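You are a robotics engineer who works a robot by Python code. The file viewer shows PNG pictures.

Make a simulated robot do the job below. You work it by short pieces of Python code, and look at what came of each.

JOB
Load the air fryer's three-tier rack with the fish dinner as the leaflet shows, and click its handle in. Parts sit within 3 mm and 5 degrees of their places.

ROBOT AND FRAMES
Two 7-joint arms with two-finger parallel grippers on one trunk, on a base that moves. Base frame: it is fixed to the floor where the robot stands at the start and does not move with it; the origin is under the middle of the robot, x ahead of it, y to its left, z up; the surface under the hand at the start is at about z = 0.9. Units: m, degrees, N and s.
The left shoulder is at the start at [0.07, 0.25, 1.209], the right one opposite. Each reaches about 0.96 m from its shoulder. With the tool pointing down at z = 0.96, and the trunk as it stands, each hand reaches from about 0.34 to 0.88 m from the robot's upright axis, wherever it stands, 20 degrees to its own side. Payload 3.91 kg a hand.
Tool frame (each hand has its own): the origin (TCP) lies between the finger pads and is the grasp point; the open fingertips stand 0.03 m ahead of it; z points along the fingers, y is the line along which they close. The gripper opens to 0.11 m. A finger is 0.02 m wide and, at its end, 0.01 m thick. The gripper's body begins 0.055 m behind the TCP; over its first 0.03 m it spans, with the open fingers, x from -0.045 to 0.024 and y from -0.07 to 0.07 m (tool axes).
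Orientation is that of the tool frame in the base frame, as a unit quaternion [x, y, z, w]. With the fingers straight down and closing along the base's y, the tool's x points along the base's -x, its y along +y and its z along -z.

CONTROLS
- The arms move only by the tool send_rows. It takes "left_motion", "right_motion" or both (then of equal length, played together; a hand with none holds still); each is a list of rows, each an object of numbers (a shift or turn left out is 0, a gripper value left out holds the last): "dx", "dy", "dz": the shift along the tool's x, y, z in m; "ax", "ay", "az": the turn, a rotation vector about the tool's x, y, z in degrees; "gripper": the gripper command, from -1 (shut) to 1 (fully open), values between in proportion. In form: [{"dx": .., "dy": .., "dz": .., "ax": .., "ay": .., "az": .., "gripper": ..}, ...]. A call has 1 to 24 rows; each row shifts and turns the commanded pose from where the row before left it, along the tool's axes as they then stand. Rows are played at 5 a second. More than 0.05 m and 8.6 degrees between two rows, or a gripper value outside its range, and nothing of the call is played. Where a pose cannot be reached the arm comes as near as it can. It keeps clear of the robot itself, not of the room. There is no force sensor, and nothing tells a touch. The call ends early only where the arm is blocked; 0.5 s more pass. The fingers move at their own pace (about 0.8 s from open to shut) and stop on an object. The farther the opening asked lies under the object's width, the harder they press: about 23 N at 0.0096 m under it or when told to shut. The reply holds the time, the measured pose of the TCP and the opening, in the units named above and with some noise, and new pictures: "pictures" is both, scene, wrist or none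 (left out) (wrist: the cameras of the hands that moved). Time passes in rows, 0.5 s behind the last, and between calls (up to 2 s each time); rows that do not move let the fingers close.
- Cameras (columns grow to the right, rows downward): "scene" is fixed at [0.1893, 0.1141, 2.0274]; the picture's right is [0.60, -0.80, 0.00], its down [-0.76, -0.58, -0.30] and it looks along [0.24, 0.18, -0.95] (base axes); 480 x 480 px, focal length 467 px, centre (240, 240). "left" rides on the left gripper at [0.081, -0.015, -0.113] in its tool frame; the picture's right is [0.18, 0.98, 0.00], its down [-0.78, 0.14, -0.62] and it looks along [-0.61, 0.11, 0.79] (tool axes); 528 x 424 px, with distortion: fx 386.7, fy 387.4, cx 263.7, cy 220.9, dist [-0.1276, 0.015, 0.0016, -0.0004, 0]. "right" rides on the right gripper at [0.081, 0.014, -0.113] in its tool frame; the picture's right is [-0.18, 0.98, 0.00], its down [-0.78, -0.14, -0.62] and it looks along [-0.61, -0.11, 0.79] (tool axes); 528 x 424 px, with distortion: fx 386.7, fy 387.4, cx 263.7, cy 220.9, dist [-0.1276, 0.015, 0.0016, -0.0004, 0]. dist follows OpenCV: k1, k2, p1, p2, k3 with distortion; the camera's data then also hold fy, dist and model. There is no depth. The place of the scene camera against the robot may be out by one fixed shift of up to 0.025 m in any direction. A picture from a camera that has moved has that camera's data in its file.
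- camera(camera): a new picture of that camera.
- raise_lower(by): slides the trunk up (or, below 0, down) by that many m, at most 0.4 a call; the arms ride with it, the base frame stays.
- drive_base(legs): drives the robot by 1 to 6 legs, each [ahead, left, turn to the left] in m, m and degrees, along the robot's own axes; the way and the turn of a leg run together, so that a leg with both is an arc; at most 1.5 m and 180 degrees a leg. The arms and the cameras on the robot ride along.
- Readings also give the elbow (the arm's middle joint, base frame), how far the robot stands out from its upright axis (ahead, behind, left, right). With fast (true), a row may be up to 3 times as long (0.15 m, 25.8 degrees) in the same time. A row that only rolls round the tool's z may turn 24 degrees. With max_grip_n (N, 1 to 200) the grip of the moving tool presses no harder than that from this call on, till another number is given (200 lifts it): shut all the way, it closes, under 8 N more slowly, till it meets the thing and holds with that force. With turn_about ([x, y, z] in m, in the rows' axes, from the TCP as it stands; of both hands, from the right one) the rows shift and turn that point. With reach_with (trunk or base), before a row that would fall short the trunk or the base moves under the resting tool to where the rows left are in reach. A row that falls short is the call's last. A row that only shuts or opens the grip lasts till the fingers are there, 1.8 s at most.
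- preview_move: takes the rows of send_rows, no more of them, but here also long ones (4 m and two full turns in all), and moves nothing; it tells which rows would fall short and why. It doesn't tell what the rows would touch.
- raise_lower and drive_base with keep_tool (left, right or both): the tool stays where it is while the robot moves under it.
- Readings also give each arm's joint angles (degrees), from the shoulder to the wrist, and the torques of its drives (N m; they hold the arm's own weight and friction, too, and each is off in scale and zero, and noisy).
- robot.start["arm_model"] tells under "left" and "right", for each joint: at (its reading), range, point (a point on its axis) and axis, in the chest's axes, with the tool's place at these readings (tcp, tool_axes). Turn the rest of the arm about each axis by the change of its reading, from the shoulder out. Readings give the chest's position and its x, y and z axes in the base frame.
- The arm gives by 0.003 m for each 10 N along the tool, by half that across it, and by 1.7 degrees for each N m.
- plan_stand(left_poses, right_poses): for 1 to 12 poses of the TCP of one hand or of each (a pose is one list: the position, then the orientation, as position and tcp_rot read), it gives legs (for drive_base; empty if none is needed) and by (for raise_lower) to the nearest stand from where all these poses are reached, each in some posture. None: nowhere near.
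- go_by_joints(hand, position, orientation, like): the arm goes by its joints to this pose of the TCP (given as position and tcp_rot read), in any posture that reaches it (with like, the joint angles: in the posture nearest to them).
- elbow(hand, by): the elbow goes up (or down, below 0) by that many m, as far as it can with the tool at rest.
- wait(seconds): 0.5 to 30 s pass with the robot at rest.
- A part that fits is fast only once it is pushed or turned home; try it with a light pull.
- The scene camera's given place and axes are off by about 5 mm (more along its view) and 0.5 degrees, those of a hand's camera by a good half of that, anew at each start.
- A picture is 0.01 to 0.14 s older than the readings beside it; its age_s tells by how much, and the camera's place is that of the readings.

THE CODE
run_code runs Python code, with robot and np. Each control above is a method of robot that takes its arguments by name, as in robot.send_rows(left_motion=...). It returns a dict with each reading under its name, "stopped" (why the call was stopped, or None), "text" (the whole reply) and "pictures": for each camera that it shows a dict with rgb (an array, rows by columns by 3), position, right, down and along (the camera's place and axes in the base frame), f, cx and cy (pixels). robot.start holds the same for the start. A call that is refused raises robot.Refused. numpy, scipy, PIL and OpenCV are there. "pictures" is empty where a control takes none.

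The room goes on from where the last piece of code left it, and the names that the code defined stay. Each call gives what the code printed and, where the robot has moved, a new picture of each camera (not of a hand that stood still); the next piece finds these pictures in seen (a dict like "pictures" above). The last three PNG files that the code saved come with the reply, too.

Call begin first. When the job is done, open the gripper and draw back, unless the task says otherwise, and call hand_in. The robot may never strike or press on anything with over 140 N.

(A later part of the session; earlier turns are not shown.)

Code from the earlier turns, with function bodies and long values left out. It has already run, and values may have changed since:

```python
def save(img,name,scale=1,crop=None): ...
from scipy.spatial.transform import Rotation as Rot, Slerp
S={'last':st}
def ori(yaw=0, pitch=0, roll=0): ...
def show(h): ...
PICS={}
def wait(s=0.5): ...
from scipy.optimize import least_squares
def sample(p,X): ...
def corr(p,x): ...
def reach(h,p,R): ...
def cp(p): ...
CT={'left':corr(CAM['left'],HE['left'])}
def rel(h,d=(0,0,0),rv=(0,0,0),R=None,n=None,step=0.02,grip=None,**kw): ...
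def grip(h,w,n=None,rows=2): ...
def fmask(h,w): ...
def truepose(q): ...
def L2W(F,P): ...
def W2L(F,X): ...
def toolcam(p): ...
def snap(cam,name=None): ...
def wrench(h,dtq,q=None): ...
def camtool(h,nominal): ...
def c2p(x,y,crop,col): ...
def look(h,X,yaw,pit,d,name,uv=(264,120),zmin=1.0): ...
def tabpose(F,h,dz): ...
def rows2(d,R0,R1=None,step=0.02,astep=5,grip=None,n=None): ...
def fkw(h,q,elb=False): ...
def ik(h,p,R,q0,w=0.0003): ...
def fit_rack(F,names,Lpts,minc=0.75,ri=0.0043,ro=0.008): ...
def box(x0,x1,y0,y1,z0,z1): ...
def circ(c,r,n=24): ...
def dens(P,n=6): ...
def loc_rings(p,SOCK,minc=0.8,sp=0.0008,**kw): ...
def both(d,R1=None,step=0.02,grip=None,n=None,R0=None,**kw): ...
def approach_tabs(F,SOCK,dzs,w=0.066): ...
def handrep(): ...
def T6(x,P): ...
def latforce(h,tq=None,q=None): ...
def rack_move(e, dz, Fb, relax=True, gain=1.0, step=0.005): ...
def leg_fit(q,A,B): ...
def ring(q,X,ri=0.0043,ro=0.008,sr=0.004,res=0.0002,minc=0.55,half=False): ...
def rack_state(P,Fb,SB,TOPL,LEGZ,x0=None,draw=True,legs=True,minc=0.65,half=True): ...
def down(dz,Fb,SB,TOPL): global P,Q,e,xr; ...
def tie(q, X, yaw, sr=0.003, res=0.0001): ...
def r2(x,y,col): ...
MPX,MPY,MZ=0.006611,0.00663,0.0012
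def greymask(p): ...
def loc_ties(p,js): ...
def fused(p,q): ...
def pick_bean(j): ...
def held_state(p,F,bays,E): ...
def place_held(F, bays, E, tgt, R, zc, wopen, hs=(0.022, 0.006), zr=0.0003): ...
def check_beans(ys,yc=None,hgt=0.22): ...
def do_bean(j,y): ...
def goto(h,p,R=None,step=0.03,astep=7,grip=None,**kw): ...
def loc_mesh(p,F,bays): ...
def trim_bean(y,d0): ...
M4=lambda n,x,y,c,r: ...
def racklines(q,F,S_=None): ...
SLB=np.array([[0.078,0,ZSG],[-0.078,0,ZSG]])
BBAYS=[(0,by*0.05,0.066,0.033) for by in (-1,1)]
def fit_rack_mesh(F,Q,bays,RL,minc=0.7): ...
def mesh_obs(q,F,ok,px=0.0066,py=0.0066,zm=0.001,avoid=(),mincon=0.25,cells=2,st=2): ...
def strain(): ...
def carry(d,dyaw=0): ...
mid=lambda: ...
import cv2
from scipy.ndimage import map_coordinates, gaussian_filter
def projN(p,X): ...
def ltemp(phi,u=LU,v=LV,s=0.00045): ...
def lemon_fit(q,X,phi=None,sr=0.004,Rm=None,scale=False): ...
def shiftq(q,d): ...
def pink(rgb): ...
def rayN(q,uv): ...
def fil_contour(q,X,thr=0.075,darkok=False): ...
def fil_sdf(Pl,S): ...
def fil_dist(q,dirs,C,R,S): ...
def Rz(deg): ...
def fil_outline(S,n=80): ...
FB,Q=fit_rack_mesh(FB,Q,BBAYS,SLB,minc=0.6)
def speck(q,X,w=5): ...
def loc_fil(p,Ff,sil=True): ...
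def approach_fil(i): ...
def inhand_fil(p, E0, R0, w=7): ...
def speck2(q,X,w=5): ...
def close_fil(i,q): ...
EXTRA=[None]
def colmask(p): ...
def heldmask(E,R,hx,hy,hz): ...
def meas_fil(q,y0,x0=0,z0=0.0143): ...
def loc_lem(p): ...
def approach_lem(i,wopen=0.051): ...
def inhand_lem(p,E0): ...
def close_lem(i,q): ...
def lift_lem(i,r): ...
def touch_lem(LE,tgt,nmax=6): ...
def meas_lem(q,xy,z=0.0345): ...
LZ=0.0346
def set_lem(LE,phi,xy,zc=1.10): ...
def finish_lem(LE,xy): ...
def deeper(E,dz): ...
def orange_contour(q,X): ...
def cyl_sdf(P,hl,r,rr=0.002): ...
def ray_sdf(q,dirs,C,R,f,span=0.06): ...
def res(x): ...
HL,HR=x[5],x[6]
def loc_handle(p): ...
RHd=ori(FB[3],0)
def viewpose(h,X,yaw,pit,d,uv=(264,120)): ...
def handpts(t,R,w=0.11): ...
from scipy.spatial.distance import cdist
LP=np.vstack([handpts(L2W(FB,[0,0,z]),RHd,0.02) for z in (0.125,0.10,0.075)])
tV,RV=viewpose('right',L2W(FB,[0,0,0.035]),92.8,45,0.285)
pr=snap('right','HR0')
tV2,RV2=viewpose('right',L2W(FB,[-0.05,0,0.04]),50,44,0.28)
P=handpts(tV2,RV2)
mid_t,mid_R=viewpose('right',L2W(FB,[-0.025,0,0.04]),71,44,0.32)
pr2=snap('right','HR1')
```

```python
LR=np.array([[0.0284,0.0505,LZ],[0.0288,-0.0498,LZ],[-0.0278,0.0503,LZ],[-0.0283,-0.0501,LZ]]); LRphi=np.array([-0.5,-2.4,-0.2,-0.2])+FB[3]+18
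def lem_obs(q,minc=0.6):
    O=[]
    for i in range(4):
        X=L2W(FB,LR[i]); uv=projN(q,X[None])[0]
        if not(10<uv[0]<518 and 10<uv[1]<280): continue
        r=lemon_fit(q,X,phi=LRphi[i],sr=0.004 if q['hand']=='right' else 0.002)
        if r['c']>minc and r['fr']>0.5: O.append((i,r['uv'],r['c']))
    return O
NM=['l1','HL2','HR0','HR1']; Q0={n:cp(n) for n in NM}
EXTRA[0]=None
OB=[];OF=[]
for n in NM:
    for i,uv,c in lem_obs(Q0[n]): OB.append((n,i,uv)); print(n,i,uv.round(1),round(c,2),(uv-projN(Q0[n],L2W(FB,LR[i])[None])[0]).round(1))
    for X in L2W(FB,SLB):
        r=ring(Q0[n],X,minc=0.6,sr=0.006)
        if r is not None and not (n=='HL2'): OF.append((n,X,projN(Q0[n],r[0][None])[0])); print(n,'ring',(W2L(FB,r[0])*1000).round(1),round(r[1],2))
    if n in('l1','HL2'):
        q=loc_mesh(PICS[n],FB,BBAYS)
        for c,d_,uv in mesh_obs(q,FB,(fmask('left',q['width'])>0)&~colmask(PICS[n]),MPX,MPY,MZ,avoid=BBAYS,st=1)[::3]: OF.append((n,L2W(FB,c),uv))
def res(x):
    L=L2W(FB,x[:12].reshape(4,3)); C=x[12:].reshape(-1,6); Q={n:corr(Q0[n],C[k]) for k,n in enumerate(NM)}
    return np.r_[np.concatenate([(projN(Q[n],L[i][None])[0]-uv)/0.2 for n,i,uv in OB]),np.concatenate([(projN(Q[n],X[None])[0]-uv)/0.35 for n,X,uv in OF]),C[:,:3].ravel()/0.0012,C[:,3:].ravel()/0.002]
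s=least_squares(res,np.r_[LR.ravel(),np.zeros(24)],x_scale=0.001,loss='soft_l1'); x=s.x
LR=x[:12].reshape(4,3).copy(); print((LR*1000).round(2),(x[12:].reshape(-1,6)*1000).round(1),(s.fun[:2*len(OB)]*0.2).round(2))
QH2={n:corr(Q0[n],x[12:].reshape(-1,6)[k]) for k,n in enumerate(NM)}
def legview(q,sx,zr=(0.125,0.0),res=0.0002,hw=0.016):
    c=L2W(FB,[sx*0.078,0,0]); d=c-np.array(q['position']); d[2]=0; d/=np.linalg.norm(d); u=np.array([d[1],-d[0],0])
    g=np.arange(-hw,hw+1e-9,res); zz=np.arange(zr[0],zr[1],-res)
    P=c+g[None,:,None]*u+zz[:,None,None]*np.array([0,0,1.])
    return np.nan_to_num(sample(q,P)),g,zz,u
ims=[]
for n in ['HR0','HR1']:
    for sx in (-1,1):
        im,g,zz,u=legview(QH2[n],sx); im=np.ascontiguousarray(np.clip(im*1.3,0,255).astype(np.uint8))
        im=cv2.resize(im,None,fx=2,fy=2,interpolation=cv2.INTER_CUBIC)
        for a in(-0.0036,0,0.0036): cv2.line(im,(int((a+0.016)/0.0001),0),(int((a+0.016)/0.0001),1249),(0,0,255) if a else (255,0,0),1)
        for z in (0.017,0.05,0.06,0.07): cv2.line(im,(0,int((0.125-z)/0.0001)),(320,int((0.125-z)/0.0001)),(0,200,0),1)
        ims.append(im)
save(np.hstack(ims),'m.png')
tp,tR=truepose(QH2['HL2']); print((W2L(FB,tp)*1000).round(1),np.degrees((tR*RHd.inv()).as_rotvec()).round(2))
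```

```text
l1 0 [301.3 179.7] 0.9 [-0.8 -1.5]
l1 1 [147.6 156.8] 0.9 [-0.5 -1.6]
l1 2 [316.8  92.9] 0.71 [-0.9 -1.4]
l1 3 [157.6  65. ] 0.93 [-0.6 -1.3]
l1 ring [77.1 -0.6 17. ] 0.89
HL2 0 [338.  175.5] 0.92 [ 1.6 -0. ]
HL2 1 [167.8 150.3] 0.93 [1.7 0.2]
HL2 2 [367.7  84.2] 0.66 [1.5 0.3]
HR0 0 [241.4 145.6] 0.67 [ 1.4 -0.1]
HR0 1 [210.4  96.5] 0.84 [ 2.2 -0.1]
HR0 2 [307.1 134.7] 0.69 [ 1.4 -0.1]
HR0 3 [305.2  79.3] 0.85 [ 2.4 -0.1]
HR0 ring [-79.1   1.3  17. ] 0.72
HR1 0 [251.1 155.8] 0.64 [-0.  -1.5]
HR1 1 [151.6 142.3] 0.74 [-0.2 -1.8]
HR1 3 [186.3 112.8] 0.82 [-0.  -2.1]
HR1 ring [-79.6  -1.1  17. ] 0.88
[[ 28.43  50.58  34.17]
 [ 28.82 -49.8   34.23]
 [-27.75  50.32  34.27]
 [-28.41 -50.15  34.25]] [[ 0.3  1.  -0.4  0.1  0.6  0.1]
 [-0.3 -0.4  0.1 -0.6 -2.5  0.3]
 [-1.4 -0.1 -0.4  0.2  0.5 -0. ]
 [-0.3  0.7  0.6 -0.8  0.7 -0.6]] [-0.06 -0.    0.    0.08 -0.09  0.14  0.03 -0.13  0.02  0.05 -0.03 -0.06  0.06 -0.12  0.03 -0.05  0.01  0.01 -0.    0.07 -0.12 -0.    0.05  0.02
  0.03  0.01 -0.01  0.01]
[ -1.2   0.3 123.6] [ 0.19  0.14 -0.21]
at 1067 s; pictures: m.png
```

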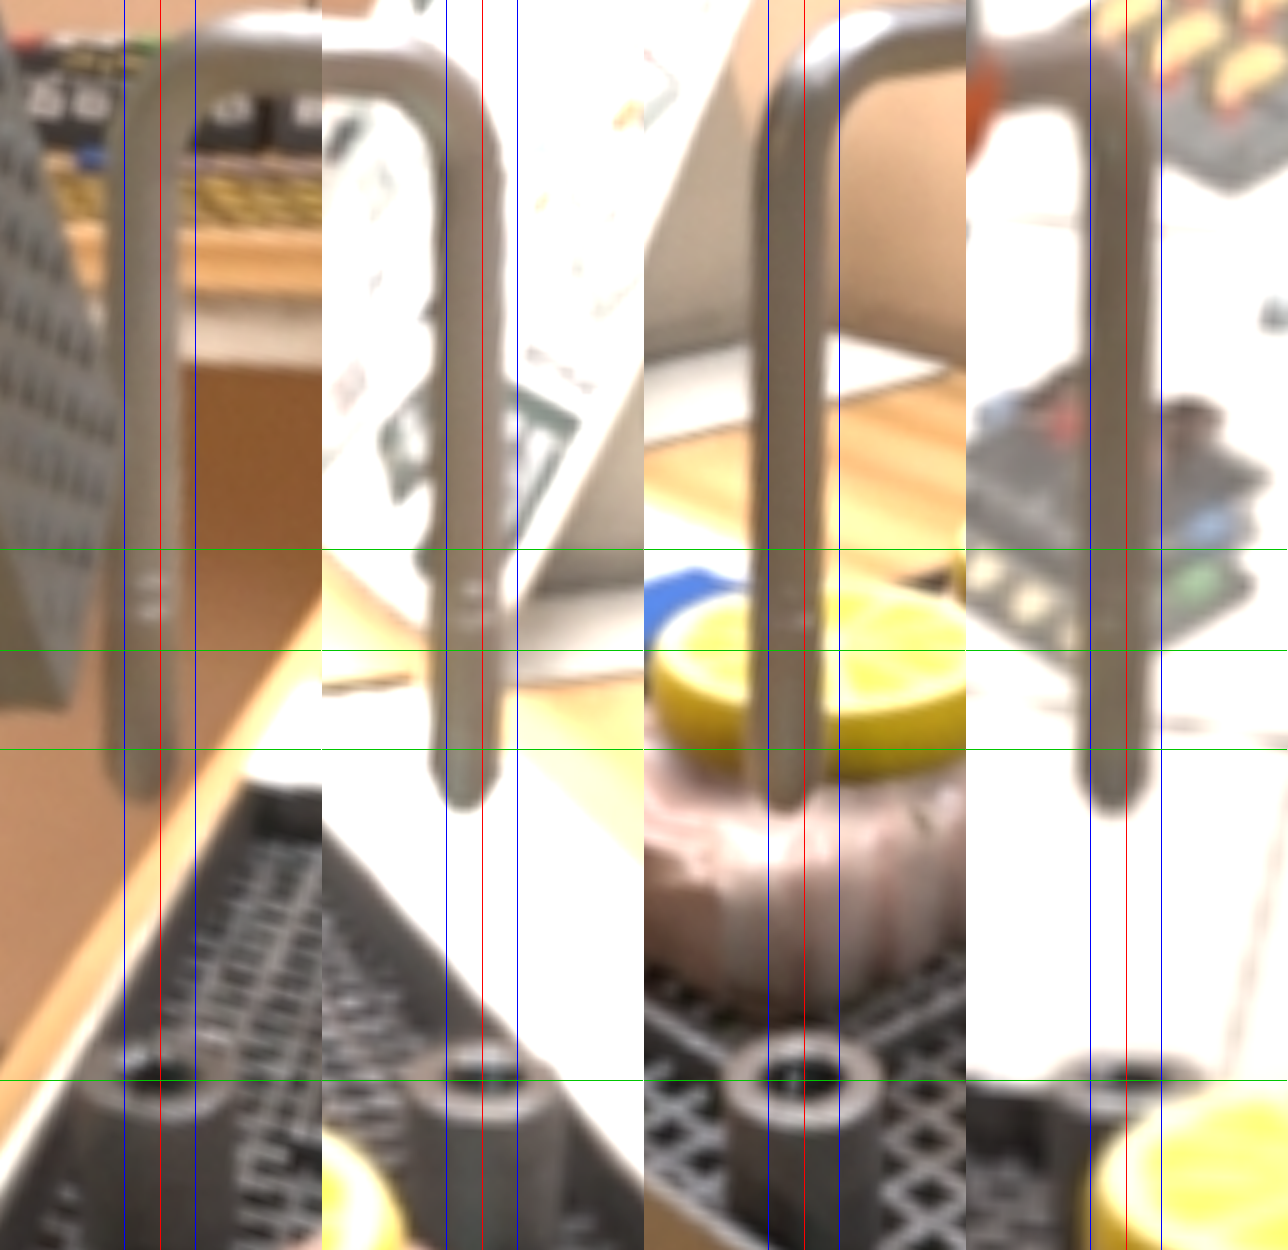

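```python
def leg_off(q,sx,z0,z1,show_=False):
    im,g,zz,u=legview(q,sx,zr=(z1,z0),res=0.0001,hw=0.010)
    gr=np.sqrt((np.gradient(gaussian_filter(im,(3,2,0)),axis=1)**2).sum(-1))
    gr=gr/(gr+2.0); pr=gr.mean(0); k=36
    sc=pr[:-2*k]+pr[2*k:]; gc=g[k:-k]; m=np.abs(gc)<0.004; j=np.where(m)[0][sc[m].argmax()]
    w=np.clip(sc[max(j-8,0):j+9]-sc[j]*0.9,0,None); c=(gc[max(j-8,0):j+9]*w).sum()/w.sum()
    return c,u
A=[];b=[]
for sx in (-1,1):
    A=[];b=[]
    for n in ['HR0','HR1']:
        c,u=leg_off(QH2[n],sx,0.049,0.062); c2,_=leg_off(QH2[n],sx,0.09,0.105); A.append(u[:2]); b.append([c,c2]); print(n,sx,round(c*1000,2),round(c2*1000,2))
    e_=np.linalg.solve(np.array(A),np.array(b)); print(sx,'tip,top offsets (world xy mm)',(e_.T*1000).round(2))
    globals()['TIP%d'%(sx>0)]=L2W(FB,[sx*0.078,0,0.044])+np.r_[e_[:,0],0]
tp,tR=truepose(QH2['HL2']); TIPS=tR.inv().apply(np.array([TIP0,TIP1])-tp); print((TIPS*1000).round(2))
def loc_top(p):
    q0=cp(p); O=[(L2W(FB,LR[i]),uv,0.2) for i,uv,c in lem_obs(q0)]
    if p['hand']=='left':
        q=loc_mesh(p,FB,BBAYS)
        O+=[(L2W(FB,c),uv,0.5) for c,d_,uv in mesh_obs(q,FB,(fmask('left',q['width'])>0)&~colmask(p),MPX,MPY,MZ,avoid=BBAYS,st=1)[::2]]
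    X=np.array([o[0] for o in O]); uv=np.array([o[1] for o in O]); sg=np.array([o[2] for o in O])[:,None]
    s=least_squares(lambda x:np.r_[((projN(corr(q0,x),X)-uv)/sg).ravel(),x[:3]/0.001,x[3:]/0.002],np.zeros(6),x_scale=0.001,loss='soft_l1')
    q=corr(q0,s.x); q['info']=f'lem {(sg<0.3).sum()} n {len(O)} med {np.median(np.abs(s.fun[:-6])):.2f} shift {(s.x[:3]*1000).round(1)}'; return q
def tips_state(p=None):
    p=p or snap('left'); q=loc_top(p); tp,tR=truepose(q); T=W2L(FB,tp+tR.apply(TIPS)); e=T-np.array([[-0.078,0,0.017],[0.078,0,0.017]])
    print(q['info'],'tip-socket',(e*1000).round(1).tolist(),'w',p['width'],'tq',p['tq']); return e,tp,tR
def tips_move(e,dz,gain=0.8,step=0.005,rot=True):
    d=-e.mean(0); d[:2]*=gain; d[2]+=dz
    yaw=-(e[1,1]-e[0,1])/0.156; pit=(e[1,2]-e[0,2])/0.156*0
    rv=np.degrees([0,0,yaw*gain]) if rot and abs(yaw)>0.002 else (0,0,0)
    rel('left',Rz(FB[3])@d,rv=rv,step=step); wait()
e,_,_=tips_state(PICS['HL2'])
tips_move(e,0.012,gain=1); e,_,_=tips_state()
tips_move(e,0.004); e,_,_=tips_state()
tips_move(e,0.003); e,_,_=tips_state()
def rview(zr=(0.06,0.0)):
    pr=snap('right'); q=loc_top(pr); print(q['info']); ims=[]
    for sx in (-1,1):
        im,g,zz,u=legview(q,sx,zr=zr,res=0.0001); im=np.ascontiguousarray(np.clip(im*1.3,0,255).astype(np.uint8))
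        for a in(-0.0036,0,0.0036): cv2.line(im,(int((a+0.016)/0.0001),0),(int((a+0.016)/0.0001),1249),(0,0,255) if a else (255,0,0),1)
        for z in (0.017,0.027,0.037): cv2.line(im,(0,int((zr[0]-z)/0.0001)),(320,int((zr[0]-z)/0.0001)),(0,200,0),1)
        ims.append(im); print(sx,'side offset',round(leg_off(q,sx,0.027,0.05)[0]*1000,2))
    big=cv2.resize(pr['rgb'][30:230,100:380][::-1,::-1],None,fx=3,fy=3,interpolation=cv2.INTER_CUBIC)
    H=ims[0].shape[0]; big=np.vstack([big,np.zeros((max(0,H-600),840,3),np.uint8)])[:H]
    save(np.hstack(ims+[big]),'m.png'); return q
q=rview()
```

```text
HR0 -1 -2.17 -1.94
HR1 -1 -1.92 -1.69
-1 tip,top offsets (world xy mm) [[-2.32  0.22]
 [-2.06  0.17]]
HR0 1 -1.74 -1.47
HR1 1 -1.26 -0.83
1 tip,top offsets (world xy mm) [[-1.69  0.43]
 [-1.53  0.03]]
[[ 78.93  -0.51  79.77]
 [-77.7    0.24  79.43]]
lem 3 n 20 med 0.41 shift [-0.5 -0.4  0.2] tip-socket [[-2.3, 0.3, 26.9], [-1.6, 0.5, 26.9]] w 0.0194 tq [14.59, -3.75, 8.38, -1.25, -0.08, -0.1, 0.07]
lem 4 n 22 med 0.40 shift [ 0.2 -0.5 -0.7] tip-socket [[0.5, 0.2, 12.0], [1.2, 0.5, 12.3]] w 0.0194 tq [15.02, -2.98, 8.58, -1.1, -0.06, -0.14, 0.06]
lem 3 n 19 med 0.34 shift [-0.2 -0.9 -0.1] tip-socket [[0.9, -0.9, 3.8], [1.6, -0.5, 3.9]] w 0.0194 tq [14.55, -3.16, 8.78, -0.99, -0.04, -0.14, 0.04]
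lem 3 n 19 med 0.37 shift [ 0.2 -0.   0.4] tip-socket [[0.8, -0.4, 3.4], [1.4, -0.1, 3.4]] w 0.0194 tq [14.59, -2.94, 8.62, -1.03, -0.07, -0.18, 0.07]
lem 3 n 3 med 0.07 shift [-0.   0.8  0.3]
-1 side offset 0.58
1 side offset 0.77
at 1072 s; pictures: scene, left, m.png
```

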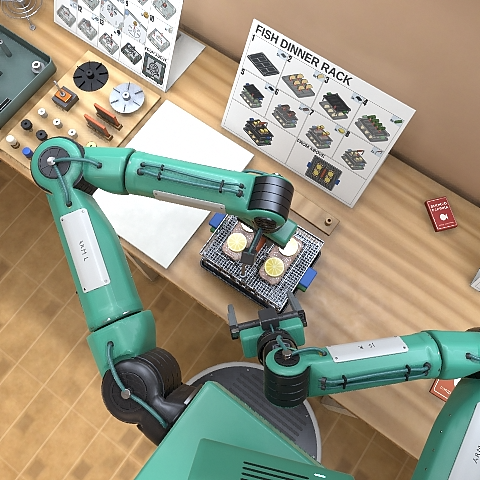

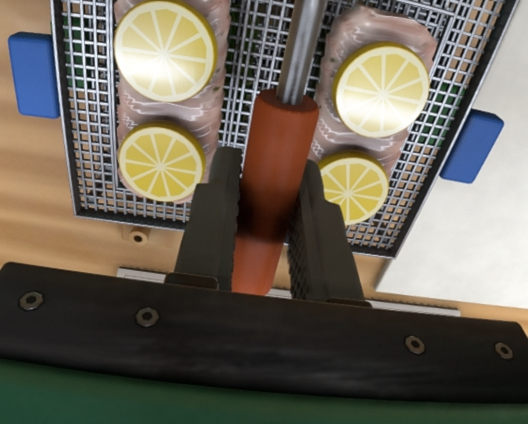

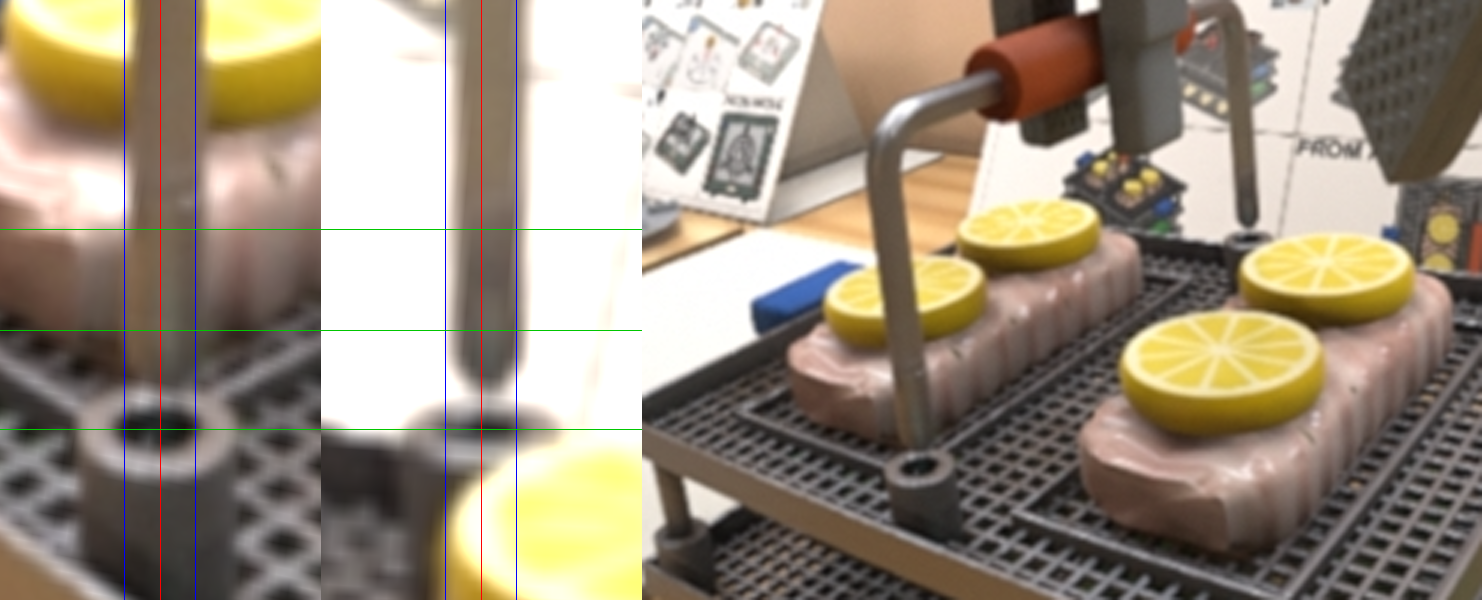

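```python
tips_move(e,0.002); e,_,_=tips_state()
if np.abs(e[:,:2]).max()>0.0009: tips_move(e,0.0015); e,_,_=tips_state()
TQH=np.array(S['last']['left_joint torques'])
for k in range(3):
    tips_move(e,e[:,2].mean()-0.003,gain=0.6,rot=False); e,_,_=tips_state()
    dt=np.array(S['last']['left_joint torques'])-TQH; print('   wrench',wrench('left',dt).round(2))
    if dt[0]+dt[2]<-2: break
q=rview()
```

```text
lem 4 n 19 med 0.40 shift [-1.  -0.6  0.3] tip-socket [[-0.9, 0.8, 2.8], [-0.2, 1.3, 3.0]] w 0.0194 tq [14.67, -3.48, 8.57, -0.82, -0.08, -0.14, 0.06]
lem 3 n 20 med 0.49 shift [-1.3 -0.5 -0. ] tip-socket [[-0.7, 0.5, 0.2], [-0.1, -0.5, 0.4]] w 0.0194 tq [14.8, -3.11, 8.6, -1.01, -0.06, -0.13, 0.05]
lem 4 n 21 med 0.51 shift [ 1.1 -0.9  0.1] tip-socket [[-1.1, 0.5, -3.2], [-0.5, -0.5, -2.9]] w 0.0194 tq [15.08, -3.08, 8.63, -0.92, -0.01, -0.14, 0.02]
   wrench [ 0.37 -0.16 -0.45  0.04  0.02  0.03]
lem 4 n 21 med 0.42 shift [-1.  -1.6  0.1] tip-socket [[-0.8, -0.1, -5.8], [-0.2, -0.7, -5.4]] w 0.0194 tq [14.83, -3.01, 8.67, -0.72, 0.15, 0.03, -0.02]
   wrench [ 0.96 -0.27 -0.12  0.28  0.05  0.07]
lem 4 n 21 med 0.35 shift [-0.  -1.4  0. ] tip-socket [[-0.5, 0.1, -9.3], [0.1, -0.6, -9.0]] w 0.0194 tq [15.07, -2.7, 8.45, -0.94, -0.1, -0.22, 0.0]
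   wrench [ 0.68 -1.32 -0.05  0.15  0.13  0.05]
lem 3 n 3 med 0.11 shift [-0.1  0.8  0.2]
-1 side offset -0.59
1 side offset 0.72
at 1077 s; pictures: scene, left, m.png
```

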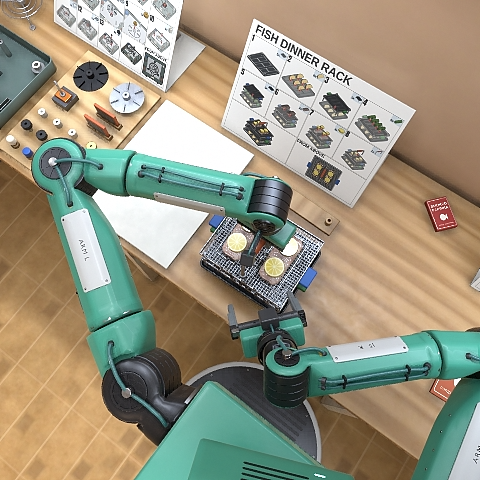

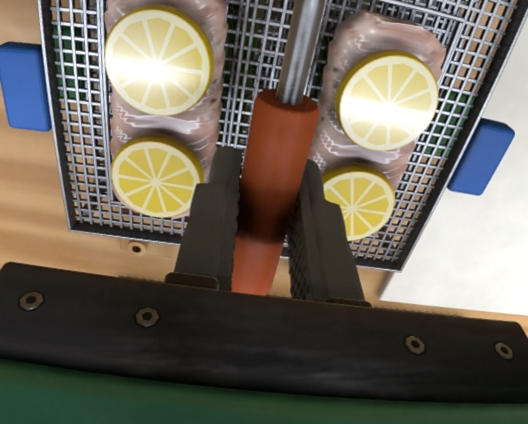

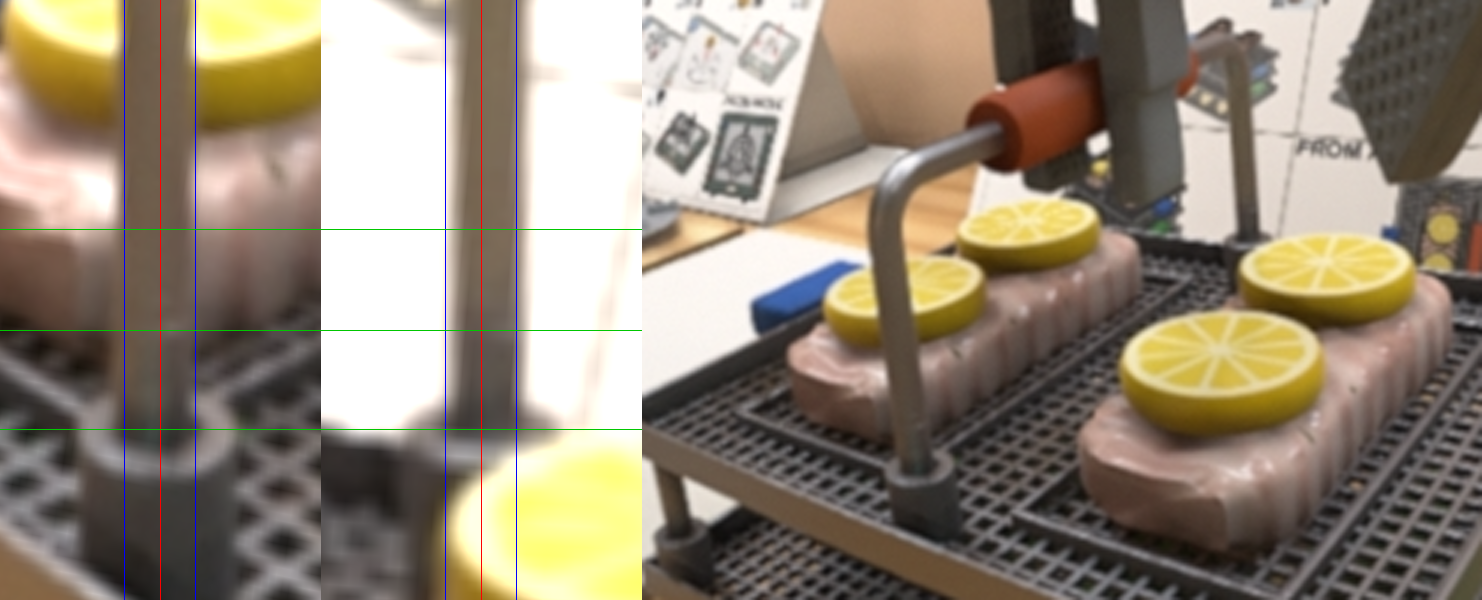

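```python
def grip_px(p):
    q=toolcam(p); c=orange_contour(q,[0.025,0,-0.005])[::2]
    fm=cv2.erode(fmask('left',p['width']),np.ones((5,5),np.uint8)); ci=np.round(c).astype(int); c=c[fm[ci[:,1],ci[:,0]]>0]; d=rayN(q,c)
    s=least_squares(lambda x:ray_sdf(q,d,x[:3],Rot.from_rotvec([0,x[3],x[4]]).as_matrix(),lambda P:cyl_sdf(P,HL,HR))/0.001,[0,0,0.003,0,0],x_scale=[.001,.001,.001,.01,.01],loss='soft_l1')
    return np.r_[s.x[:3]*1000,np.degrees(s.x[3:])].round(2)
print(grip_px(PICS['HL2']))
LOG=[]
def push(dz):
    rel('left',(0,0,-dz)); wait(); p=snap('left'); e,_,_=tips_state(p)
    F=wrench('left',np.array(p['tq'])-TQH); print('    F',F.round(1),'grip',grip_px(p)); LOG.append((e[:,2].mean(),F[2])); return e,F
for k in range(8):
    e,F=push(0.0015)
    if F[2]>7: break
q=rview()
```

```text
[ 1.15 -1.27 -1.77 -3.58  0.93]
lem 4 n 21 med 0.49 shift [-0.  -0.2 -0.5] tip-socket [[-0.7, 0.2, -11.0], [-0.0, -0.6, -9.8]] w 0.0194 tq [14.56, -3.07, 8.52, -0.86, -0.17, -0.18, 0.04]
    F [ 0.3 -0.2  0.7 -0.1  0.1  0. ] grip [ 1.23 -1.25 -1.84 -4.31  1.23]
lem 4 n 21 med 0.47 shift [ 0.1 -1.7  0.1] tip-socket [[-0.9, 0.2, -12.4], [-0.3, -0.7, -11.2]] w 0.0194 tq [14.54, -2.84, 8.52, -0.74, 0.05, -0.14, 0.05]
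    F [ 1.1 -0.7  0.4  0.2  0.1  0. ] grip [ 1.32 -1.28 -2.15 -3.48  1.08]
lem 4 n 21 med 0.44 shift [-0.5 -0.6  1. ] tip-socket [[-0.9, 0.2, -13.9], [-0.3, -0.2, -12.5]] w 0.0194 tq [14.43, -2.91, 7.94, -0.41, 0.21, -0.36, 0.0]
    F [ 1.8 -0.7  0.9  0.  -0.   0.1] grip [ 1.69 -1.66 -3.79 -8.    2.03]
lem 4 n 21 med 0.49 shift [ 0.6 -0.3  0.6] tip-socket [[-0.9, 0.2, -14.8], [-0.2, -0.1, -14.0]] w 0.0194 tq [14.36, -2.36, 8.44, -0.91, -0.3, -0.35, -0.05]
    F [ 0.9 -2.4  1.1  0.2  0.3  0.1] grip [  3.69  -2.9   -9.18 -19.38   4.42]
lem 4 n 21 med 0.53 shift [-0.  -0.4  0.4] tip-socket [[-0.3, 0.5, -16.6], [0.4, 0.1, -15.7]] w 0.0194 tq [15.12, -3.12, 8.64, -0.37, -0.07, -0.32, -0.02]
    F [ 1.9 -0.3 -0.5 -0.1  0.3  0.1] grip [ 1.25 -1.18 -1.91 -2.98  0.88]
lem 4 n 21 med 0.30 shift [-0.3 -0.4  0.4] tip-socket [[-0.3, 0.5, -16.6], [0.3, 0.2, -15.8]] w 0.0194 tq [13.7, -2.69, 7.31, -0.66, -0.37, -0.26, -0.02]
    F [ 0.7 -1.5  4.1  0.   0.4  0.1] grip [ 1.4  -1.02 -1.1  -2.15  0.68]
lem 4 n 21 med 0.25 shift [ 0.1 -1.3  1.1] tip-socket [[-0.3, 0.7, -16.6], [0.4, 0.4, -15.8]] w 0.0194 tq [12.86, -3.56, 6.92, -0.27, -0.02, 0.3, 0.02]
    F [0.5 1.4 6.1 0.1 0.2 0. ] grip [  3.88  -3.06 -10.29 -19.51   4.48]
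lem 4 n 21 med 0.50 shift [ 0.5 -1.3  1. ] tip-socket [[-0.2, 0.8, -16.6], [0.4, 0.3, -15.7]] w 0.0194 tq [12.28, -3.48, 6.32, -0.73, -0.5, 0.31, -0.04]
    F [-1.4  0.9  8.6  0.   0.3  0.1] grip [ 1.4  -1.26 -2.3  -3.52  1.09]
lem 3 n 3 med 0.13 shift [-0.1  0.8  0. ]
-1 side offset -0.7
1 side offset 0.31
at 1085 s; pictures: scene, left, m.png
```

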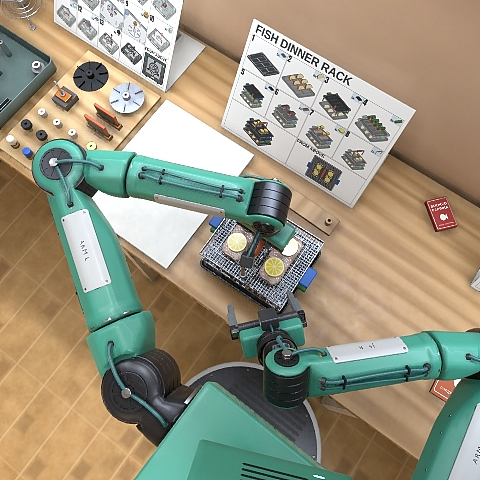

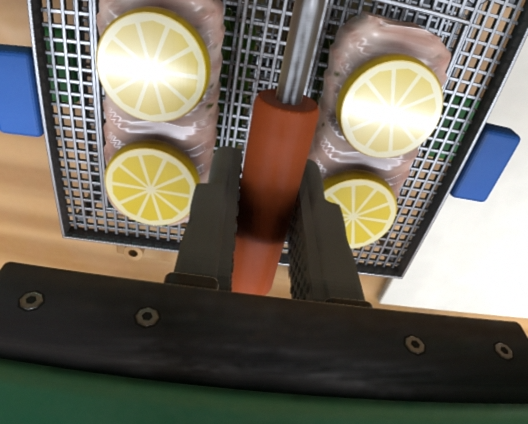

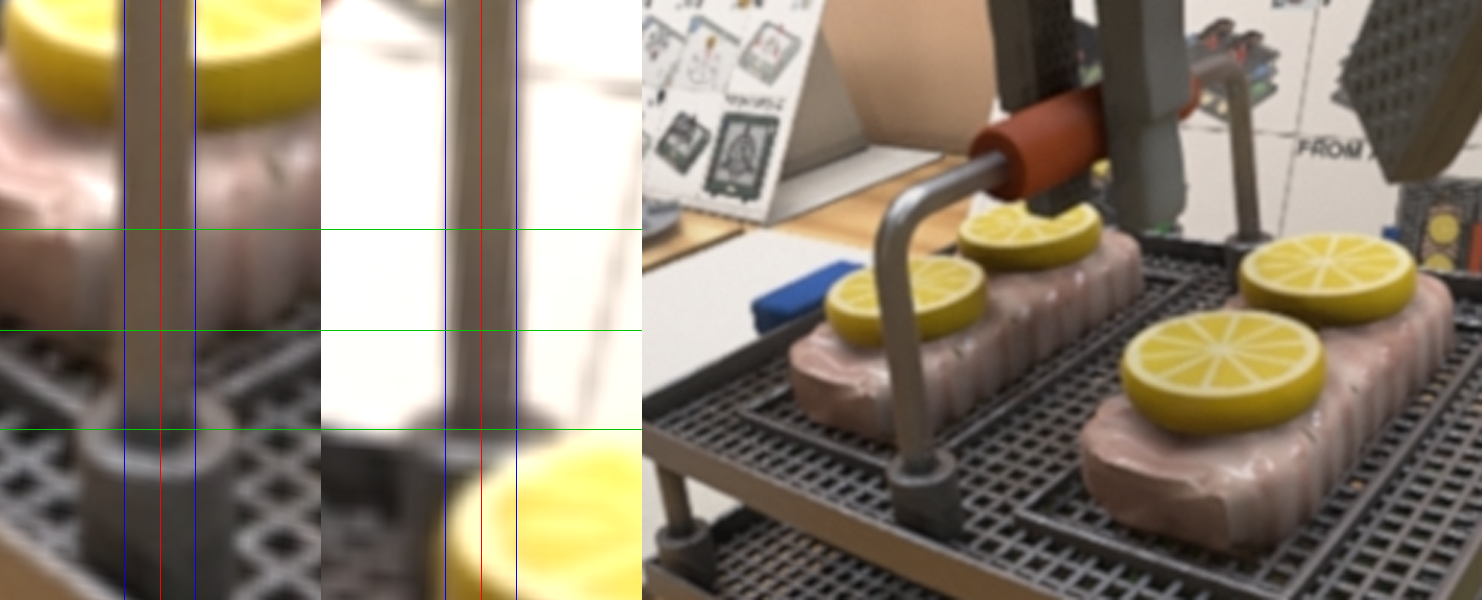

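```python
REFH=PICS['HL2']
def slip(p):
    def f(a):
        a=cv2.GaussianBlur(a.astype(np.float32),(0,0),0.8); return np.clip((a[...,0]-a[...,1])/(a[...,0]+a[...,1]+10),0.15,0.3).astype(np.float32)
    T=f(REFH['rgb'])[80:135,245:325]; I=f(p['rgb'])[60:155,225:345]
    c=cv2.matchTemplate(I,T,cv2.TM_CCOEFF_NORMED); i,j=np.unravel_index(c.argmax(),c.shape)
    di=0.5*(c[i-1,j]-c[i+1,j])/(c[i-1,j]-2*c[i,j]+c[i+1,j]) if 0<i<40 else 0; dj=0.5*(c[i,j-1]-c[i,j+1])/(c[i,j-1]-2*c[i,j]+c[i,j+1]) if 0<j<40 else 0
    return np.round([j+dj-20,i+di-20,c.max()],2)
def push(dz):
    rel('left',(0,0,-dz)); wait(); p=snap('left'); e,_,_=tips_state(p)
    F=wrench('left',np.array(p['tq'])-TQH); sl=slip(p); print('    F',F.round(1),'slip px',sl); LOG.append((e[:,2].mean(),F[2])); return e,F,sl
for k in range(6):
    e,F,sl=push(0.0015)
    if F[2]>24 or abs(sl[1])>3 or e[:,2].mean()<-0.0175: break
q=rview()
```

```text
lem 4 n 21 med 0.31 shift [ 0.4 -0.   1. ] tip-socket [[0.0, 0.8, -17.0], [0.7, 0.4, -15.6]] w 0.0194 tq [10.64, -2.86, 4.39, -0.47, -0.4, -0.02, -0.05]
    F [-0.7 -1.  13.2  0.1  0.2  0.1] slip px [ 0.55 -0.71  0.98]
lem 4 n 21 med 0.38 shift [-0.3 -0.6  0.4] tip-socket [[0.3, 0.8, -18.0], [0.9, 0.4, -16.4]] w 0.0193 tq [9.56, -2.7, 3.65, -0.51, -0.35, -0.04, -0.04]
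    F [-1.1 -1.4 15.6  0.2  0.1  0.1] slip px [0.57 0.89 0.98]
lem 4 n 21 med 0.50 shift [ 0.1 -1.1  0.3] tip-socket [[0.3, 0.8, -19.3], [0.9, 0.4, -17.4]] w 0.0191 tq [8.66, -3.45, 3.1, 0.23, 0.14, 0.12, -0.01]
    F [-0.   1.  17.1  0.1 -0.   0.1] slip px [0.87 1.72 0.97]
lem 3 n 3 med 0.18 shift [-0.  1.  0.]
-1 side offset -0.76
1 side offset 0.31
at 1087 s; pictures: scene, m.png
```

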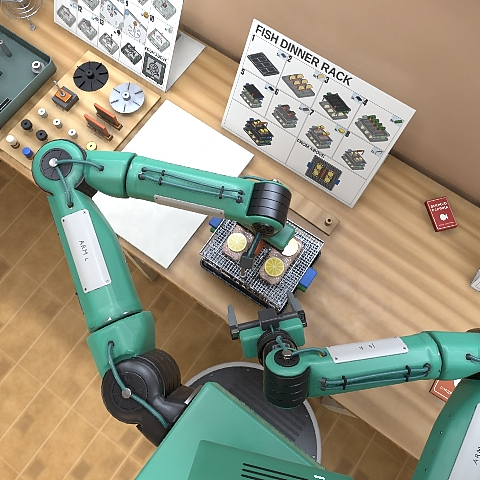

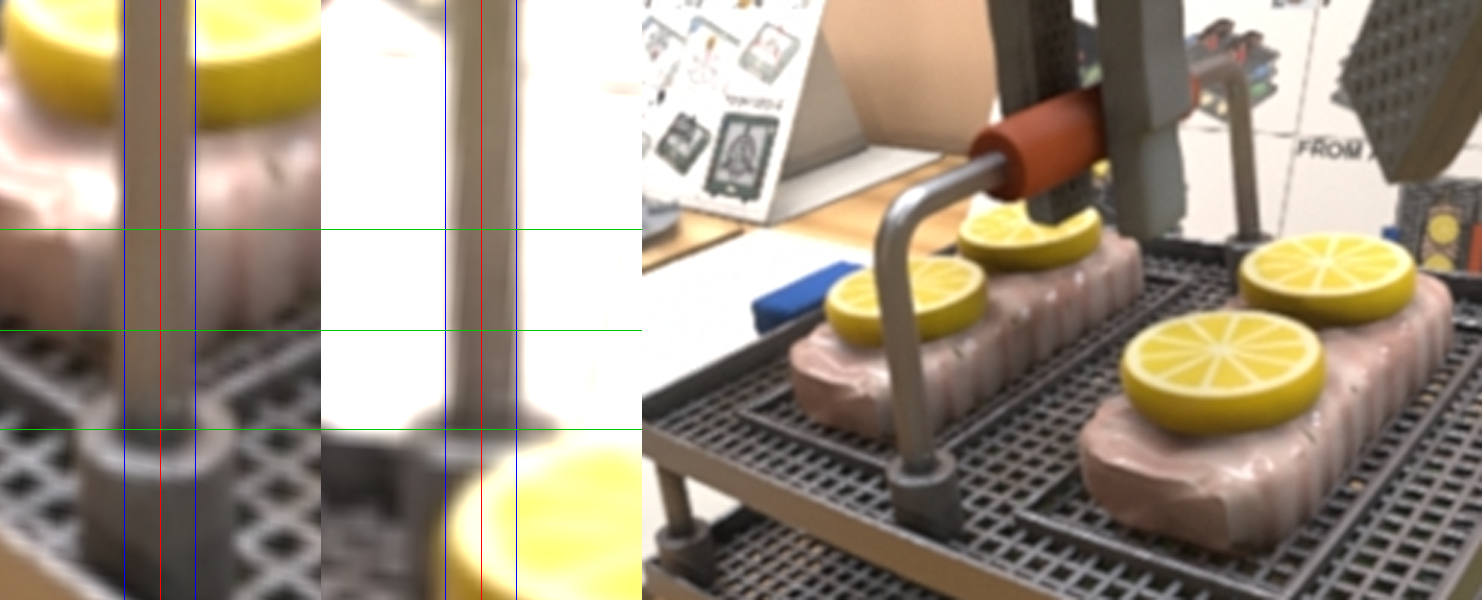

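```python
RREF=snap('right')
def track(p,box,ref=None,m=10):
    ref=ref or RREF; y0,y1,x0,x1=box
    f=lambda a:cv2.GaussianBlur(a.astype(np.float32),(0,0),0.6)
    c=cv2.matchTemplate(f(p['rgb'])[y0-m:y1+m,x0-m:x1+m],f(ref['rgb'])[y0:y1,x0:x1],cv2.TM_CCOEFF_NORMED); i,j=np.unravel_index(c.argmax(),c.shape)
    di=0.5*(c[i-1,j]-c[i+1,j])/(c[i-1,j]-2*c[i,j]+c[i+1,j]) if 0<i<2*m else 0; dj=0.5*(c[i,j-1]-c[i,j+1])/(c[i,j-1]-2*c[i,j]+c[i,j+1]) if 0<j<2*m else 0
    return np.round([j+dj-m,i+di-m,c.max()],2).tolist()
BOX=dict(handle=(166,186,255,272),rack=(55,110,160,230),green=(4+10,40,20,60))
im=RREF['rgb'].copy()
for b in BOX.values(): cv2.rectangle(im,(b[2],b[0]),(b[3],b[1]),(0,255,255),1)
save(im[:260][::-1,::-1],'m2.png',scale=2.5)
def rtrack():
    pr=snap('right'); print('    right view',{k:track(pr,b) for k,b in BOX.items()})
for k in range(9):
    e,F,sl=push(-0.0015); rtrack()
    if F[2]<-3.5 or e[:,2].mean()>-0.0155: break
```

```text
lem 4 n 21 med 0.49 shift [ 0.1 -1.2  0.3] tip-socket [[0.3, 0.8, -19.2], [0.9, 0.4, -17.4]] w 0.0191 tq [10.05, -3.27, 4.38, 0.19, 0.15, 0.04, -0.04]
    F [ 0.8  0.4 13.1  0.1  0.1  0.1] slip px [0.86 1.74 0.98]
    right view {'handle': [-0.03, -0.16, 0.99], 'rack': [0.2, -0.26, 1.0], 'green': [0.13, -0.26, 1.0]}
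lem 4 n 21 med 0.47 shift [ 0.1 -1.1  0.4] tip-socket [[0.3, 0.8, -19.2], [0.9, 0.4, -17.5]] w 0.0191 tq [11.03, -3.68, 5.49, -0.15, 0.03, 0.39, -0.01]
    F [-0.2  1.7 10.8  0.2  0.1  0.1] slip px [0.95 2.2  0.98]
    right view {'handle': [-0.45, -0.21, 0.99], 'rack': [-0.41, -0.26, 1.0], 'green': [-0.28, -0.08, 1.0]}
lem 4 n 21 med 0.45 shift [ 0.1 -1.2  0.3] tip-socket [[0.3, 0.8, -19.2], [0.9, 0.4, -17.5]] w 0.0191 tq [12.62, -3.84, 7.11, -0.35, 0.02, 0.38, -0.02]
    F [-0.2  2.1  6.1  0.1  0.1  0.1] slip px [0.92 2.29 0.98]
    right view {'handle': [-0.2, -0.19, 0.99], 'rack': [-0.11, -0.37, 0.99], 'green': [-0.04, -0.26, 1.0]}
lem 4 n 21 med 0.47 shift [ 0.2 -1.2  0.3] tip-socket [[0.3, 0.8, -19.2], [0.9, 0.4, -17.5]] w 0.0191 tq [13.51, -3.83, 7.72, -0.2, 0.05, 0.31, -0.02]
    F [0.7 2.1 3.9 0.  0.2 0.1] slip px [0.92 2.25 0.98]
    right view {'handle': [-0.23, -0.09, 1.0], 'rack': [-0.23, -0.33, 0.99], 'green': [-0.17, -0.17, 1.0]}
lem 4 n 21 med 0.52 shift [ 0.8 -0.6  0.6] tip-socket [[0.1, 0.9, -19.1], [0.8, 0.5, -17.6]] w 0.0191 tq [15.29, -3.7, 9.26, -0.57, 0.09, 0.2, 0.03]
    F [ 0.8  1.8 -1.3  0.   0.1  0. ] slip px [0.89 2.24 0.98]
    right view {'handle': [-0.25, -0.07, 1.0], 'rack': [-0.36, -0.38, 0.99], 'green': [-0.25, -0.2, 1.0]}
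lem 4 n 21 med 0.49 shift [ 2.2 -2.  -0. ] tip-socket [[0.1, 0.7, -18.9], [0.8, 0.3, -17.9]] w 0.0191 tq [16.83, -2.68, 10.69, -0.74, -0.03, 0.14, -0.04]
    F [ 2.3 -1.2 -5.3  0.5  0.5  0.1] slip px [0.83 2.16 0.98]
    right view {'handle': [-0.95, 1.32, 0.98], 'rack': [-1.06, 0.7, 1.0], 'green': [-0.24, -0.24, 1.0]}
at 1093 s; pictures: scene, m2.png
```

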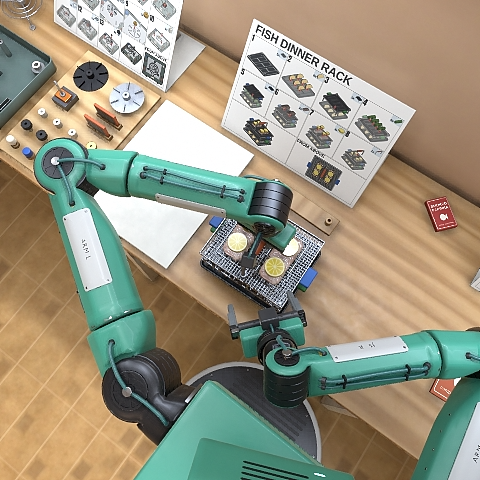

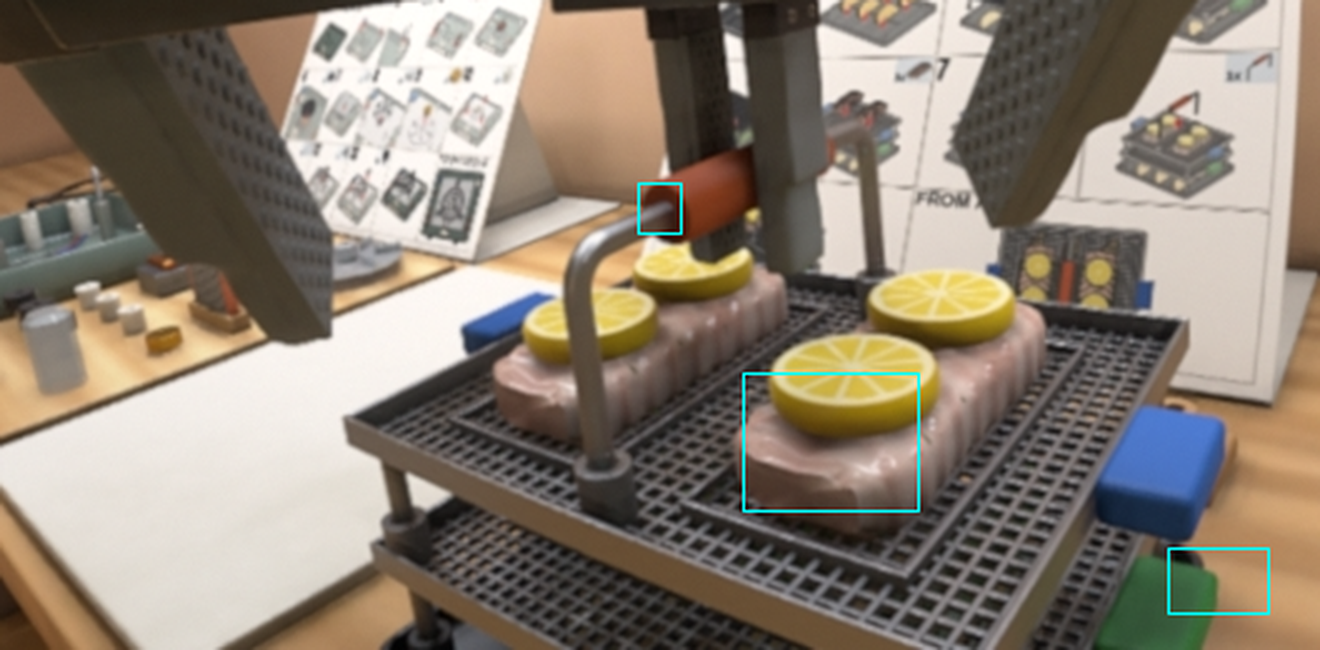

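```python
e,F,sl=push(-0.002); rtrack(); pup=snap('right')
wait(1.0); p=snap('left'); e,_,_=tips_state(p); rtrack()
for k in range(4):
    e,F,sl=push(0.0015); rtrack()
    if F[2]>4: break
save(np.vstack([pup['rgb'][:230][::-1,::-1],snap('right')['rgb'][:230][::-1,::-1]]),'m2.png',scale=2.5)
```

```text
lem 4 n 21 med 0.51 shift [ 1.1 -2.2  1.9] tip-socket [[0.1, 0.6, -19.0], [0.7, 0.2, -17.7]] w 0.0191 tq [16.5, -2.58, 10.32, -0.9, 0.02, -0.1, -0.01]
    F [ 1.9 -1.5 -4.9  0.4  0.3  0.1] slip px [0.86 1.53 0.97]
    right view {'handle': [-0.08, 3.21, 0.99], 'rack': [-0.33, 2.79, 1.0], 'green': [-0.3, -0.1, 1.0]}
lem 4 n 21 med 0.50 shift [ 1.  -2.2  1.9] tip-socket [[0.1, 0.6, -19.0], [0.7, 0.2, -17.7]] w 0.0191 tq [16.6, -2.78, 10.34, -0.78, 0.02, -0.13, 0.0]
    right view {'handle': [-0.17, 3.14, 0.99], 'rack': [-0.37, 2.77, 1.0], 'green': [-0.39, -0.05, 1.0]}
lem 4 n 21 med 0.48 shift [ 1.8 -1.9 -0. ] tip-socket [[0.1, 0.5, -19.0], [0.7, 0.2, -17.8]] w 0.0191 tq [16.59, -3.24, 10.56, -0.67, 0.03, 0.07, -0.02]
    F [ 1.8  0.4 -5.1  0.2  0.3  0.1] slip px [0.79 1.57 0.98]
    right view {'handle': [-1.54, 1.88, 0.98], 'rack': [-1.4, 0.91, 1.0], 'green': [-0.43, -0.02, 1.0]}
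lem 4 n 21 med 0.51 shift [ 2.7 -0.1  1. ] tip-socket [[0.1, 0.5, -19.0], [0.7, 0.1, -17.7]] w 0.0191 tq [15.6, -3.63, 9.72, -0.72, 0.07, 0.33, -0.09]
    F [ 0.5  1.4 -2.2  0.2  0.1  0.1] slip px [0.82 1.57 0.98]
    right view {'handle': [-1.39, 0.51, 0.98], 'rack': [-1.5, -0.18, 0.99], 'green': [-0.64, -0.39, 1.0]}
lem 4 n 21 med 0.52 shift [ 0.5 -0.7  1.3] tip-socket [[0.0, 0.6, -18.9], [0.7, 0.1, -17.7]] w 0.0191 tq [14.97, -3.45, 8.99, -0.41, 0.21, 0.12, -0.09]
    F [ 1.3  0.8 -0.8  0.2  0.1  0.1] slip px [0.8  2.1  0.98]
    right view {'handle': [-0.34, 0.04, 0.99], 'rack': [-0.82, -0.42, 0.99], 'green': [-0.43, 0.06, 1.0]}
lem 4 n 21 med 0.50 shift [ 0.5 -0.7  1.3] tip-socket [[0.0, 0.6, -18.9], [0.7, 0.1, -17.7]] w 0.0191 tq [13.52, -3.09, 7.33, -0.18, 0.26, -0.06, -0.1]
    F [ 1.6 -0.3  3.5  0.2  0.   0.2] slip px [0.78 1.59 0.98]
    right view {'handle': [-0.32, 0.04, 0.99], 'rack': [-0.82, -0.36, 0.99], 'green': [-0.37, 0.08, 1.0]}
at 1099 s; pictures: scene, m2.png
```

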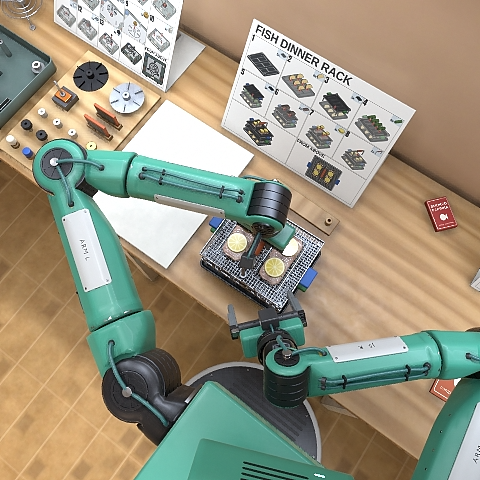

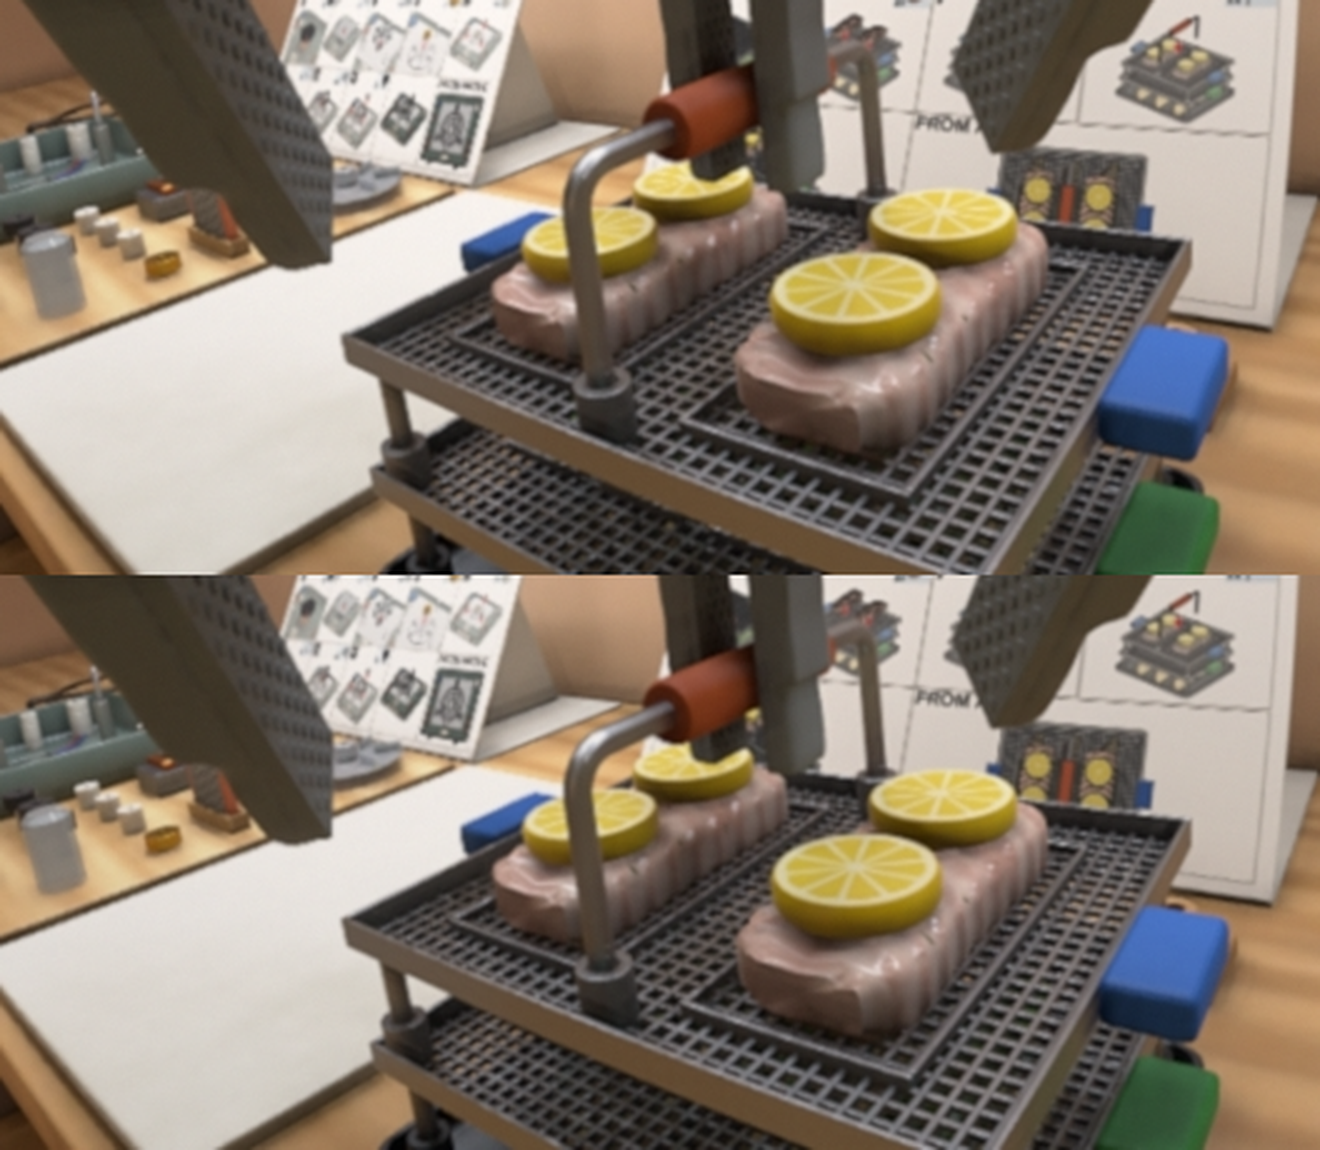

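```python
rel('left',(0,0,0.001)); wait()
grip('left',0.05,None,4); rtrack()
rel('left',(0,0,0.03),n=5); wait(); rel('left',(0,0,0.05),n=4); wait(); rtrack()
pr=snap('right','END_R1'); q=loc_top(pr); print(q['info'])
for sx in (-1,1): print(sx,[round(leg_off(q,sx,a,b)[0]*1000,2) for a,b in((0.027,0.04),(0.05,0.063))])
goto('right',mid_t,mid_R,step=0.015,astep=5)
tV3,RV3=viewpose('right',L2W(FB,[0,-0.06,-0.03]),92.8,45,0.36); print(W2L(FB,tV3),handpts(tV3,RV3)[:,2].min())
assert reach('right',tV3,RV3)
goto('right',tV3+[0,-0.0,0.06],RV3,step=0.015,astep=5); goto('right',tV3,RV3,step=0.015)
pr=snap('right','END_R2'); save(pr['rgb'][:300][::-1,::-1],'m.png',scale=3)
```

```text
right view {'handle': [-0.3, -0.31, 0.98], 'rack': [-0.86, -0.57, 0.99], 'green': [-0.27, -0.09, 1.0]}
    right view {'handle': [-0.27, -0.01, 0.98], 'rack': [-0.81, -0.5, 0.99], 'green': [-0.23, -0.1, 1.0]}
lem 3 n 3 med 0.08 shift [0.6 0.6 1.3]
-1 [np.float64(-0.6), np.float64(-0.33)]
1 [np.float64(0.19), np.float64(0.23)]
[-0.0093 -0.2558  0.0815] 1.053763540379564
at 1113 s; pictures: scene, right, left, m.png
```

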